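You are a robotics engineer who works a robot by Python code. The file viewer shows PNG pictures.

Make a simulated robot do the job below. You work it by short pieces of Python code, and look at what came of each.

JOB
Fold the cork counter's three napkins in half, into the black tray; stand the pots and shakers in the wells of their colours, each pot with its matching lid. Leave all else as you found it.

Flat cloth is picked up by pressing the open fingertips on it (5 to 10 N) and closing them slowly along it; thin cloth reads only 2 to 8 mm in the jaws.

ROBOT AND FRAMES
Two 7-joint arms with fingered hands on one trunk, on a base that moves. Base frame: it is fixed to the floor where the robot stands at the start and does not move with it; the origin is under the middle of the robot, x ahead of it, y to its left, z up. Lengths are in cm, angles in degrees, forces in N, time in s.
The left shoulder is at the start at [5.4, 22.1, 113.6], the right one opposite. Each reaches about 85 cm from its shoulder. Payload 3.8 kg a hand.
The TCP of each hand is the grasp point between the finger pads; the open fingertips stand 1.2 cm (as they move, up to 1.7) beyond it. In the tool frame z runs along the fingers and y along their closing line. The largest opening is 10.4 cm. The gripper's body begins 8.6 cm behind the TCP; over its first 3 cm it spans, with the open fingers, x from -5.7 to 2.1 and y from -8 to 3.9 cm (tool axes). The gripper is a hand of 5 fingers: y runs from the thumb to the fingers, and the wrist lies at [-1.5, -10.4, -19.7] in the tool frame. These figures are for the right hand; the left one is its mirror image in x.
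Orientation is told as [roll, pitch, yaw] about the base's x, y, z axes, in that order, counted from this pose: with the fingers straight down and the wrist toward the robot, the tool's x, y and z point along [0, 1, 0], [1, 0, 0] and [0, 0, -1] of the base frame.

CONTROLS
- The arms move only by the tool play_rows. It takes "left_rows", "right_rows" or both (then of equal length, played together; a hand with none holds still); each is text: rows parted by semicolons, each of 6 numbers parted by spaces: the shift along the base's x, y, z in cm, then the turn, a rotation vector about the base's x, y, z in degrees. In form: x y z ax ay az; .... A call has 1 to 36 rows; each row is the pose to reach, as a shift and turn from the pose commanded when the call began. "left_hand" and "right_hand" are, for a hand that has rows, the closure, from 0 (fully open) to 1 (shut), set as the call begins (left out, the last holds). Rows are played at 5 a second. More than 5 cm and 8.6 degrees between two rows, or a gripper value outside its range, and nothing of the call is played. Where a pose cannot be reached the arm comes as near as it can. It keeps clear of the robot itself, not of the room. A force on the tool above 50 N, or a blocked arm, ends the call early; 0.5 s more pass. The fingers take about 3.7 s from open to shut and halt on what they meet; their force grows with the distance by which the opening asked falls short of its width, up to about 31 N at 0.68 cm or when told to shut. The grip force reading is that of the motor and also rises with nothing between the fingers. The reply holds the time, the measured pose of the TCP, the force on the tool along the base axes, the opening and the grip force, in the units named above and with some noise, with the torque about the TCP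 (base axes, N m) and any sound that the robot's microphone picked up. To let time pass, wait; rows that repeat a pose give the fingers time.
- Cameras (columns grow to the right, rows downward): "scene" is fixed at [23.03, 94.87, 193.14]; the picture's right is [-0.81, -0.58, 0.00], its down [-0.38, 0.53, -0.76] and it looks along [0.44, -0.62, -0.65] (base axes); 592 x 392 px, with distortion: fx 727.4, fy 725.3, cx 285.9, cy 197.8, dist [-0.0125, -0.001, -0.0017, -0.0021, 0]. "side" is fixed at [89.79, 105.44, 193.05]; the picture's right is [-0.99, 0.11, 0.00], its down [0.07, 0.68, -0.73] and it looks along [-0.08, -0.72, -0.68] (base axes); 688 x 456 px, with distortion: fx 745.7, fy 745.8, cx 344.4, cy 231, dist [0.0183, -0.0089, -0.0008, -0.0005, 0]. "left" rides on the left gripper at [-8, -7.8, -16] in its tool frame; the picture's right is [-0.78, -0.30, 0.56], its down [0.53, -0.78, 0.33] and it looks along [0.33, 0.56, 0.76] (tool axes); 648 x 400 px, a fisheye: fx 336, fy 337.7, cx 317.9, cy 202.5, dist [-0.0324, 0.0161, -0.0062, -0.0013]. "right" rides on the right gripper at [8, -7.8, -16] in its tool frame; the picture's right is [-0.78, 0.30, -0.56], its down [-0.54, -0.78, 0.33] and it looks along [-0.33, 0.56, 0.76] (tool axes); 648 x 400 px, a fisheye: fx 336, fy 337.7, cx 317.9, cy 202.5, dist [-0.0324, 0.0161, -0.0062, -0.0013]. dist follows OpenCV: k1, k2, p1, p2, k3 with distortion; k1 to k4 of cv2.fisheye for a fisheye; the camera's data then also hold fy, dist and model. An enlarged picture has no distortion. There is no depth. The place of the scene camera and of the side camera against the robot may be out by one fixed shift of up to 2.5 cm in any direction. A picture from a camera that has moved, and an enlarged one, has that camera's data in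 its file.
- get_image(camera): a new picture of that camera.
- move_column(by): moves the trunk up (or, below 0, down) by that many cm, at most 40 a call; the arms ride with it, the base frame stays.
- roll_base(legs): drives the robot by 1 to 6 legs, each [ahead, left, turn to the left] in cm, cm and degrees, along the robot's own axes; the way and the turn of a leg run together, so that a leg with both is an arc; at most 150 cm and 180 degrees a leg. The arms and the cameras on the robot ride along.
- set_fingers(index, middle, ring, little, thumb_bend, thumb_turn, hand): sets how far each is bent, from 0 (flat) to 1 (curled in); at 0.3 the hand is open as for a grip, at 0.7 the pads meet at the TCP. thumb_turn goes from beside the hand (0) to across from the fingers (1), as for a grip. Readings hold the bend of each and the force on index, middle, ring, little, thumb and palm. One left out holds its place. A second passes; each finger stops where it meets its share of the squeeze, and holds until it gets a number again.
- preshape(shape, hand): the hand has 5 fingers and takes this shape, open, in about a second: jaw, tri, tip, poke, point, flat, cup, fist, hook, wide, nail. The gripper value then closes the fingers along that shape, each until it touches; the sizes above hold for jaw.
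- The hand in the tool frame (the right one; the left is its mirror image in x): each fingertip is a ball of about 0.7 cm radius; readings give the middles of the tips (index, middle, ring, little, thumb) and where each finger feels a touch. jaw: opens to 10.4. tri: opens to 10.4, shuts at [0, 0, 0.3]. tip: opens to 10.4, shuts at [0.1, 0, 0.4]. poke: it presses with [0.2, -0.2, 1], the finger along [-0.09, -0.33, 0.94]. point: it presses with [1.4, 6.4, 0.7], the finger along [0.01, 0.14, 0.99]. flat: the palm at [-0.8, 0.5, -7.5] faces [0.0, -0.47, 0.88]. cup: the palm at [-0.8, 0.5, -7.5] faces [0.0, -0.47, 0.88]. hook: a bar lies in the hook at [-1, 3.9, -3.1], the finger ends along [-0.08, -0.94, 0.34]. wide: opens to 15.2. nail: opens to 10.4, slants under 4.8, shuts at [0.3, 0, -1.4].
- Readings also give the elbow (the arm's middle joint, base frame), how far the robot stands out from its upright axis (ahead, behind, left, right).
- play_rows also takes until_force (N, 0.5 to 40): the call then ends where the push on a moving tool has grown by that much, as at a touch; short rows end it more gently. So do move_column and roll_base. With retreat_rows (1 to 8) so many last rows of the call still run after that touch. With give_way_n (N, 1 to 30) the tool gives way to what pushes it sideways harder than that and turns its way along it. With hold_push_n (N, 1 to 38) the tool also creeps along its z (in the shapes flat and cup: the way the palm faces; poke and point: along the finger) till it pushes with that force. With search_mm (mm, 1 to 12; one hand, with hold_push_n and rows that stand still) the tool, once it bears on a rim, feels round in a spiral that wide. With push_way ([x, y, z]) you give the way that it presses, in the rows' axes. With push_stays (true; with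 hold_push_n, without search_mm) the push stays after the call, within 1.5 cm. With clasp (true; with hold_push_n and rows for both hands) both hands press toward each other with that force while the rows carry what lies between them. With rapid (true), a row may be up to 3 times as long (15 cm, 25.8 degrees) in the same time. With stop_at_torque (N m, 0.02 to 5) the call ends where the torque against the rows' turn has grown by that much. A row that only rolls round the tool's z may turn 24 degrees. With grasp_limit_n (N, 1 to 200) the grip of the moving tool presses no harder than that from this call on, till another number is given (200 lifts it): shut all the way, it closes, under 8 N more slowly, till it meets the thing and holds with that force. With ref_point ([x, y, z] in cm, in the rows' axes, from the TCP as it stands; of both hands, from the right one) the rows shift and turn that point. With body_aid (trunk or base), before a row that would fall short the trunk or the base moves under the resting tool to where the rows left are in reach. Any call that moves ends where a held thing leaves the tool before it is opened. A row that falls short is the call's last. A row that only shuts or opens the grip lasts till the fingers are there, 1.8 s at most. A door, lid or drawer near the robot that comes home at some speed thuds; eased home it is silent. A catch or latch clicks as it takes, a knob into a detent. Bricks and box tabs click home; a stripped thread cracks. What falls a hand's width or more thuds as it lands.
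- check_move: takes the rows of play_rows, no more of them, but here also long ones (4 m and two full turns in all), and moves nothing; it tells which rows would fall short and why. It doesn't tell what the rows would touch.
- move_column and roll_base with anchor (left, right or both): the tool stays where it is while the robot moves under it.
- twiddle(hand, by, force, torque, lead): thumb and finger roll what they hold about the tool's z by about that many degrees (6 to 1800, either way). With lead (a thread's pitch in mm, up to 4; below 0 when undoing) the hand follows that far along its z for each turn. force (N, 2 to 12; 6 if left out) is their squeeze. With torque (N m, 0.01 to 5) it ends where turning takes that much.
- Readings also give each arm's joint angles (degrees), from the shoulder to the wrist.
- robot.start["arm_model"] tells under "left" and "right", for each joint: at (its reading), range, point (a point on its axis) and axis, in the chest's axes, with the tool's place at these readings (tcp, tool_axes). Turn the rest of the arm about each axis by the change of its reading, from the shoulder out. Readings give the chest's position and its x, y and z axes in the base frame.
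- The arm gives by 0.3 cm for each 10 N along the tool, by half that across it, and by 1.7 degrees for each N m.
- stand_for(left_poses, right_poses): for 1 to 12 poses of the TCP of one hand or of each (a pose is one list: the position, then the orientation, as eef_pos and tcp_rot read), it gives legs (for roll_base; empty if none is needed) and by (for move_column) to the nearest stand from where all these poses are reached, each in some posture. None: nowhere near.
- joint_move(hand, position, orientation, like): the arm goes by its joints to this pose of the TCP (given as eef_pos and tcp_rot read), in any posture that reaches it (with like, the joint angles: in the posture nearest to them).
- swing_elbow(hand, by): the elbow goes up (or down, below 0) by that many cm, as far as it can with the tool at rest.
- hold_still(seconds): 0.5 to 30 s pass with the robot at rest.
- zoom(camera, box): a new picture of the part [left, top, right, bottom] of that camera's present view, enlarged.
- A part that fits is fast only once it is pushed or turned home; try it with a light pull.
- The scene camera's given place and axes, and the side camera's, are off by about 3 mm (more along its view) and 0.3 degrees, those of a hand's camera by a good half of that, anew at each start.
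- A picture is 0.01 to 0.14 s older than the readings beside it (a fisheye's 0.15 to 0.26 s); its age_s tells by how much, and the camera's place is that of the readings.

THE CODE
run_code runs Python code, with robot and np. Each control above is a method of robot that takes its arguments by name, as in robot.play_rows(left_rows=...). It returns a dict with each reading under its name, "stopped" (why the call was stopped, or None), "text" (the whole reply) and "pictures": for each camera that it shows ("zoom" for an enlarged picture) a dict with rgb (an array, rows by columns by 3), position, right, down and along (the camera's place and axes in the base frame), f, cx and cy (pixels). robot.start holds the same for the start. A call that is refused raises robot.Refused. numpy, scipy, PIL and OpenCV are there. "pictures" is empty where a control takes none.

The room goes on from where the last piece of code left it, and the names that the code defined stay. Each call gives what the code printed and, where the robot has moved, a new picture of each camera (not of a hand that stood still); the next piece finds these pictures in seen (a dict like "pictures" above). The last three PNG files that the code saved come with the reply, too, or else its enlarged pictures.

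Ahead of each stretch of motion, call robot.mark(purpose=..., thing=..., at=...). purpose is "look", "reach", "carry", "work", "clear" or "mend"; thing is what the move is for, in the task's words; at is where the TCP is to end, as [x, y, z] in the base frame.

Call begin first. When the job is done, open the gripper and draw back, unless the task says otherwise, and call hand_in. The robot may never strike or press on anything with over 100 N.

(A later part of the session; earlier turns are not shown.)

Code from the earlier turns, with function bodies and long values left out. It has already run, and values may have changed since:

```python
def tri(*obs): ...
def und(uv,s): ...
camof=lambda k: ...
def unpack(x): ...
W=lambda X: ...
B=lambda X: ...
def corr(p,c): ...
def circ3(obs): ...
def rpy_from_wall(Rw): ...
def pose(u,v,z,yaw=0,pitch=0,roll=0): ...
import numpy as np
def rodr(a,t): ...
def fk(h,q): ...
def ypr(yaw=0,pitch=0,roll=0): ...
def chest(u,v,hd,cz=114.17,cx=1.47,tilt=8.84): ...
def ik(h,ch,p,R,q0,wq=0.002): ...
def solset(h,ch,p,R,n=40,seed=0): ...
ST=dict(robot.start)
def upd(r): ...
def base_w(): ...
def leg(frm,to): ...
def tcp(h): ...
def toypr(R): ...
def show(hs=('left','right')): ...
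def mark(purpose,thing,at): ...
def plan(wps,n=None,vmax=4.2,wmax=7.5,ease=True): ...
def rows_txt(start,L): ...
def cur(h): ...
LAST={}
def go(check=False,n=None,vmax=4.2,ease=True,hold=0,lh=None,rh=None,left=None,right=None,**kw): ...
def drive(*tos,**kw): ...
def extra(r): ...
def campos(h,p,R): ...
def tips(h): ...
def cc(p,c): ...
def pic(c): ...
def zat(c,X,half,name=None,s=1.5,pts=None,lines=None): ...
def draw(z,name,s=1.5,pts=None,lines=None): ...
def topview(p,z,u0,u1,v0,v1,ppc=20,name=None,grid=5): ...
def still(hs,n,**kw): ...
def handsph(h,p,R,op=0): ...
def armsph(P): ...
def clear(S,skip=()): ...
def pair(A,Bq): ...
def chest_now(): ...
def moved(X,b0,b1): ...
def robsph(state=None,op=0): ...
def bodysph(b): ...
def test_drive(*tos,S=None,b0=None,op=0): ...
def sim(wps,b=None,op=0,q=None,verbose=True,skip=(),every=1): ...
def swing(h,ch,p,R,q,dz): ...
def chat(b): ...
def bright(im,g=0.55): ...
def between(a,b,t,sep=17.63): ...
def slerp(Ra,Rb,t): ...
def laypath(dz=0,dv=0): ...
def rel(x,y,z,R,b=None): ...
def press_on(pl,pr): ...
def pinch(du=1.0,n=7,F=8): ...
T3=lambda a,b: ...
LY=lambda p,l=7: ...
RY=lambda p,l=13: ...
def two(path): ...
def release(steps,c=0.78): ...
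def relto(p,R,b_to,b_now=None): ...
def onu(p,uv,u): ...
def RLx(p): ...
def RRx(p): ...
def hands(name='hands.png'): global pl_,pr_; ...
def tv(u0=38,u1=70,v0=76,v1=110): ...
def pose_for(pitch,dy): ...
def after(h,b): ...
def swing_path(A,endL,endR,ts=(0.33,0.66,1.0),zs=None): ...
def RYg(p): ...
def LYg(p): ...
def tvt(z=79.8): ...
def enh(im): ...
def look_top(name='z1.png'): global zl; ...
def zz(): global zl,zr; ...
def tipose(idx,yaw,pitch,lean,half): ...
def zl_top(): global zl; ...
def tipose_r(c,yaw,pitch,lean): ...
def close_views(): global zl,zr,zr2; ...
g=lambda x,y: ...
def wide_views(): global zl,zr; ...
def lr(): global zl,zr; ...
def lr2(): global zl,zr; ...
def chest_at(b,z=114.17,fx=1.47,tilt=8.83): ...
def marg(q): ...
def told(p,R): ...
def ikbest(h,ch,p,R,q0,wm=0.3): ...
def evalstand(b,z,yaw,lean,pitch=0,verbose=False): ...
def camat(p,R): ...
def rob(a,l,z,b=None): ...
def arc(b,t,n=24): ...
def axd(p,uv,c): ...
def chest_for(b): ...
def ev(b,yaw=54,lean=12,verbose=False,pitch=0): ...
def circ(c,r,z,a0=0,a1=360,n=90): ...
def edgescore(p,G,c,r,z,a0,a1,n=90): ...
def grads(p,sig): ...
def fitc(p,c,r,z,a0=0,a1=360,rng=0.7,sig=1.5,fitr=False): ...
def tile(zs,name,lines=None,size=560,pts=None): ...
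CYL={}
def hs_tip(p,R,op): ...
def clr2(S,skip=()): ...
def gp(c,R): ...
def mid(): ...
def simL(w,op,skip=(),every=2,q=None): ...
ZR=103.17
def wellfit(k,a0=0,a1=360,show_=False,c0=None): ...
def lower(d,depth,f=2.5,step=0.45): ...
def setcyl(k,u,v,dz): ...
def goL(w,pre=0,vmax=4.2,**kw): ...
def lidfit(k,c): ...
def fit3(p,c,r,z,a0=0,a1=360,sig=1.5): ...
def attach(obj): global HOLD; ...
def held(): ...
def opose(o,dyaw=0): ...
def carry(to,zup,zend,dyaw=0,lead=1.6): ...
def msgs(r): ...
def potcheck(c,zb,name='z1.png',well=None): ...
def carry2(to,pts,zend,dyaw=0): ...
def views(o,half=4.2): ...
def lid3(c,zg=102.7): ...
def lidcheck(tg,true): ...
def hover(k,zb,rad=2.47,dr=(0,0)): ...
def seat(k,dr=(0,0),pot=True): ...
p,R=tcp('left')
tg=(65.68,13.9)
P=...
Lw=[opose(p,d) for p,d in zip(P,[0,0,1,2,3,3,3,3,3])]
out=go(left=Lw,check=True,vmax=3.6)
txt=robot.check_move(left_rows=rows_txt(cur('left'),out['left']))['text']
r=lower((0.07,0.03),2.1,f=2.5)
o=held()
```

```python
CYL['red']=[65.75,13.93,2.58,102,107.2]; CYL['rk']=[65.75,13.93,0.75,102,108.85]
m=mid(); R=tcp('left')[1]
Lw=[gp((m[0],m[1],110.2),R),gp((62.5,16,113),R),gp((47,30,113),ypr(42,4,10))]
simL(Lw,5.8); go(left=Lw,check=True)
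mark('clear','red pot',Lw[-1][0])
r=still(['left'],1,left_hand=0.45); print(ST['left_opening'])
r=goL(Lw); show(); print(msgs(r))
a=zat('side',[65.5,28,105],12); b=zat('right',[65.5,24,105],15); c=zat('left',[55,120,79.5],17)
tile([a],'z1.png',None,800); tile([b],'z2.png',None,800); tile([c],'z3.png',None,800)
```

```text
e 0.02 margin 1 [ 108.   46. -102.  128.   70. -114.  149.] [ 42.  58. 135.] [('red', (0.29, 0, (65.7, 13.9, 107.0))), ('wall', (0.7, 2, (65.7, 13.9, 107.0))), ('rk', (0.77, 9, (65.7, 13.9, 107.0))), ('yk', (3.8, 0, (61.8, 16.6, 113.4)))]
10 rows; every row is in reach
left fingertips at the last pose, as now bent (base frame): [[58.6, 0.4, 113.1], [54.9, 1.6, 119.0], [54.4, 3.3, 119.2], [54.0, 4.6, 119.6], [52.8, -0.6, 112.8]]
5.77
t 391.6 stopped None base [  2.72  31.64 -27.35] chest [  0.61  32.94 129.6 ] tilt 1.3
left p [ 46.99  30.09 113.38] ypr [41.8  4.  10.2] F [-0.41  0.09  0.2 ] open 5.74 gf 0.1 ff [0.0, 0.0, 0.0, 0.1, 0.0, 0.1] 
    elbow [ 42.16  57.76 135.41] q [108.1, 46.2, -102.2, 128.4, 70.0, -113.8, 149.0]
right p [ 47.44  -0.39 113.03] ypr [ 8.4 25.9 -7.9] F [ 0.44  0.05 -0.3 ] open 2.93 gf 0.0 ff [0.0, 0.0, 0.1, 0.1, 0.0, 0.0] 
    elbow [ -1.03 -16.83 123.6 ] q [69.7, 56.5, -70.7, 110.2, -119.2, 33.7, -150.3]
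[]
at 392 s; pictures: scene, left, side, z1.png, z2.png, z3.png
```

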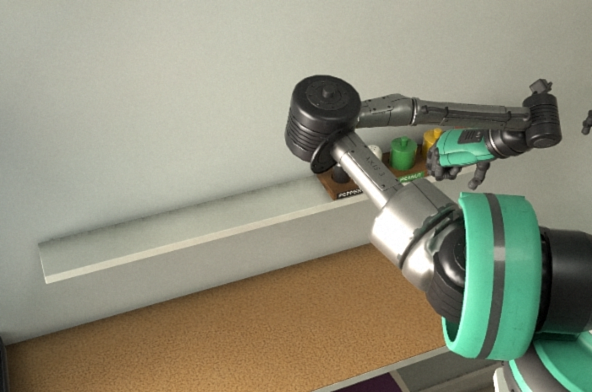

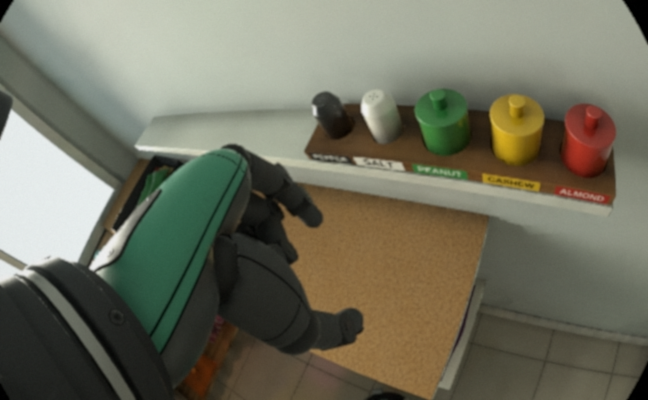

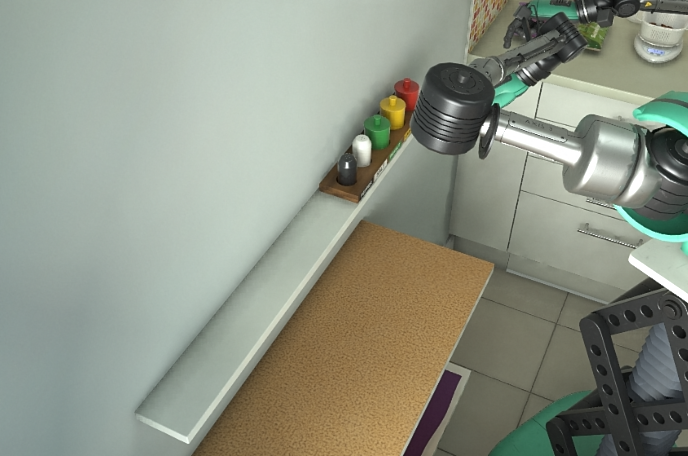

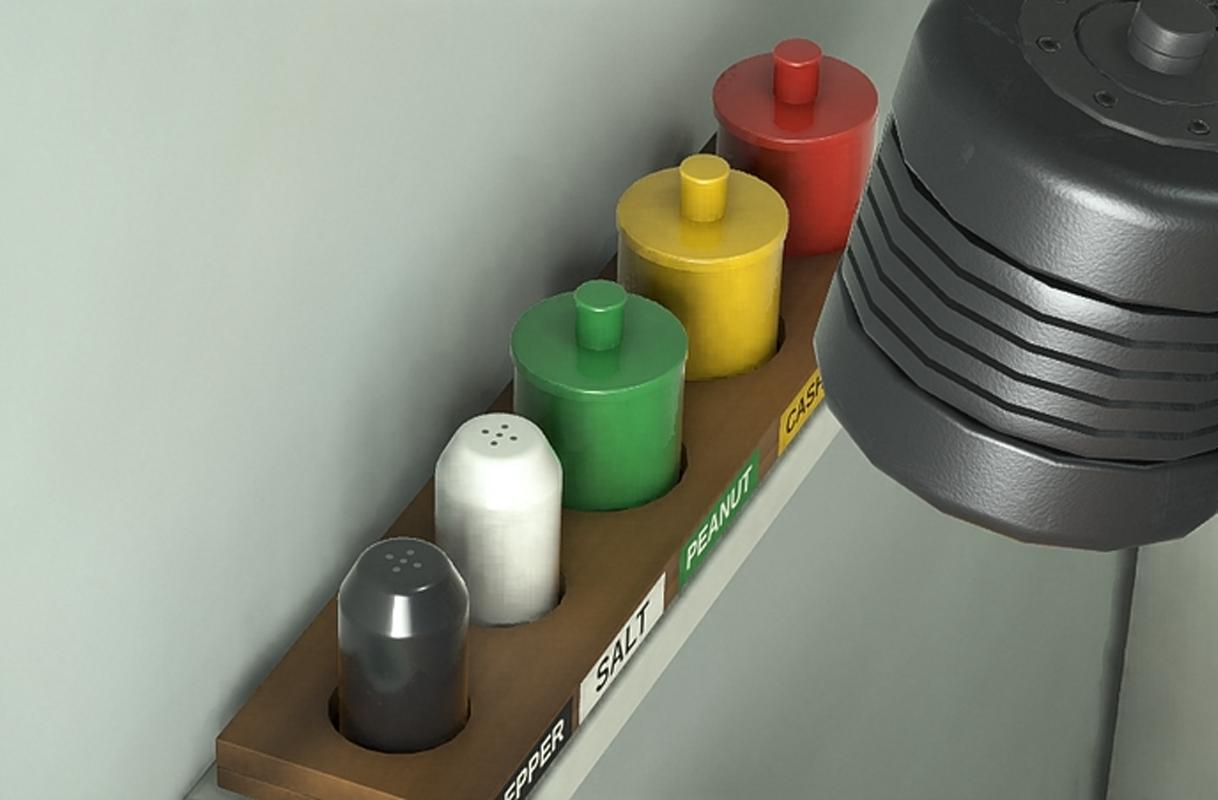

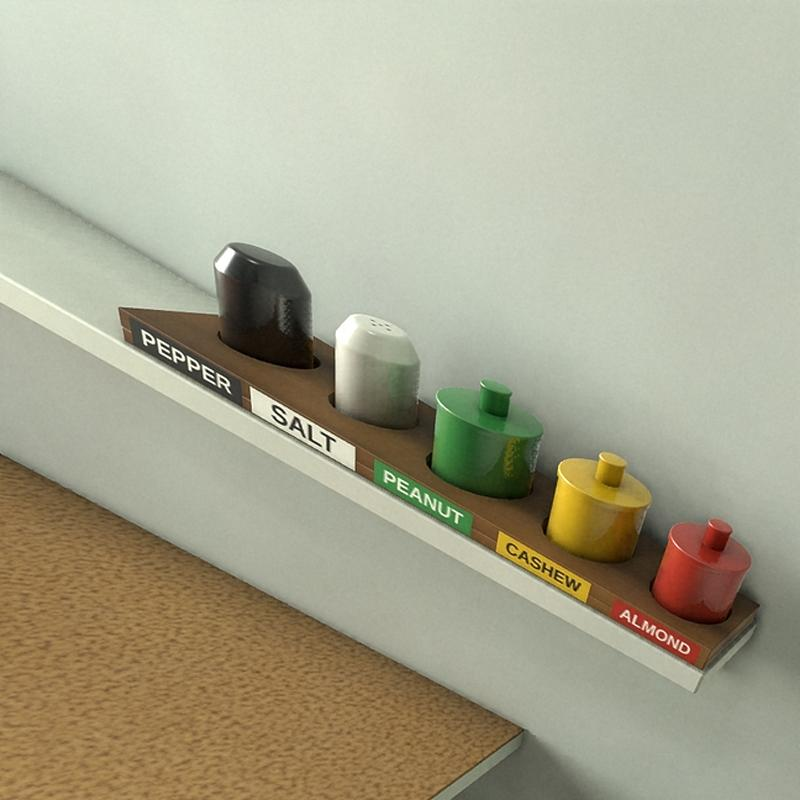

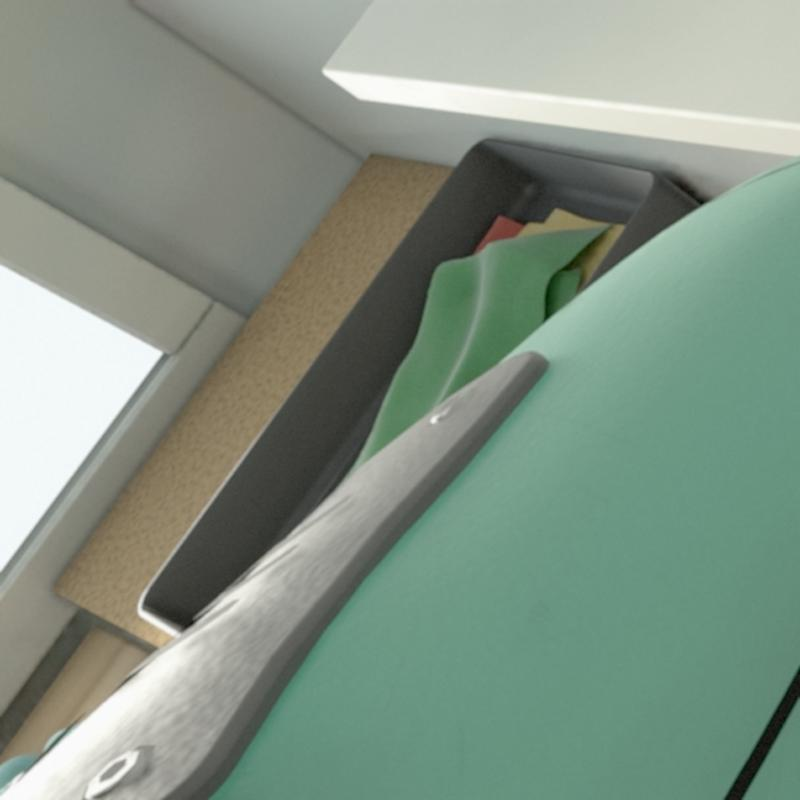

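Request:
hand_in()

```text
Handed in.
```

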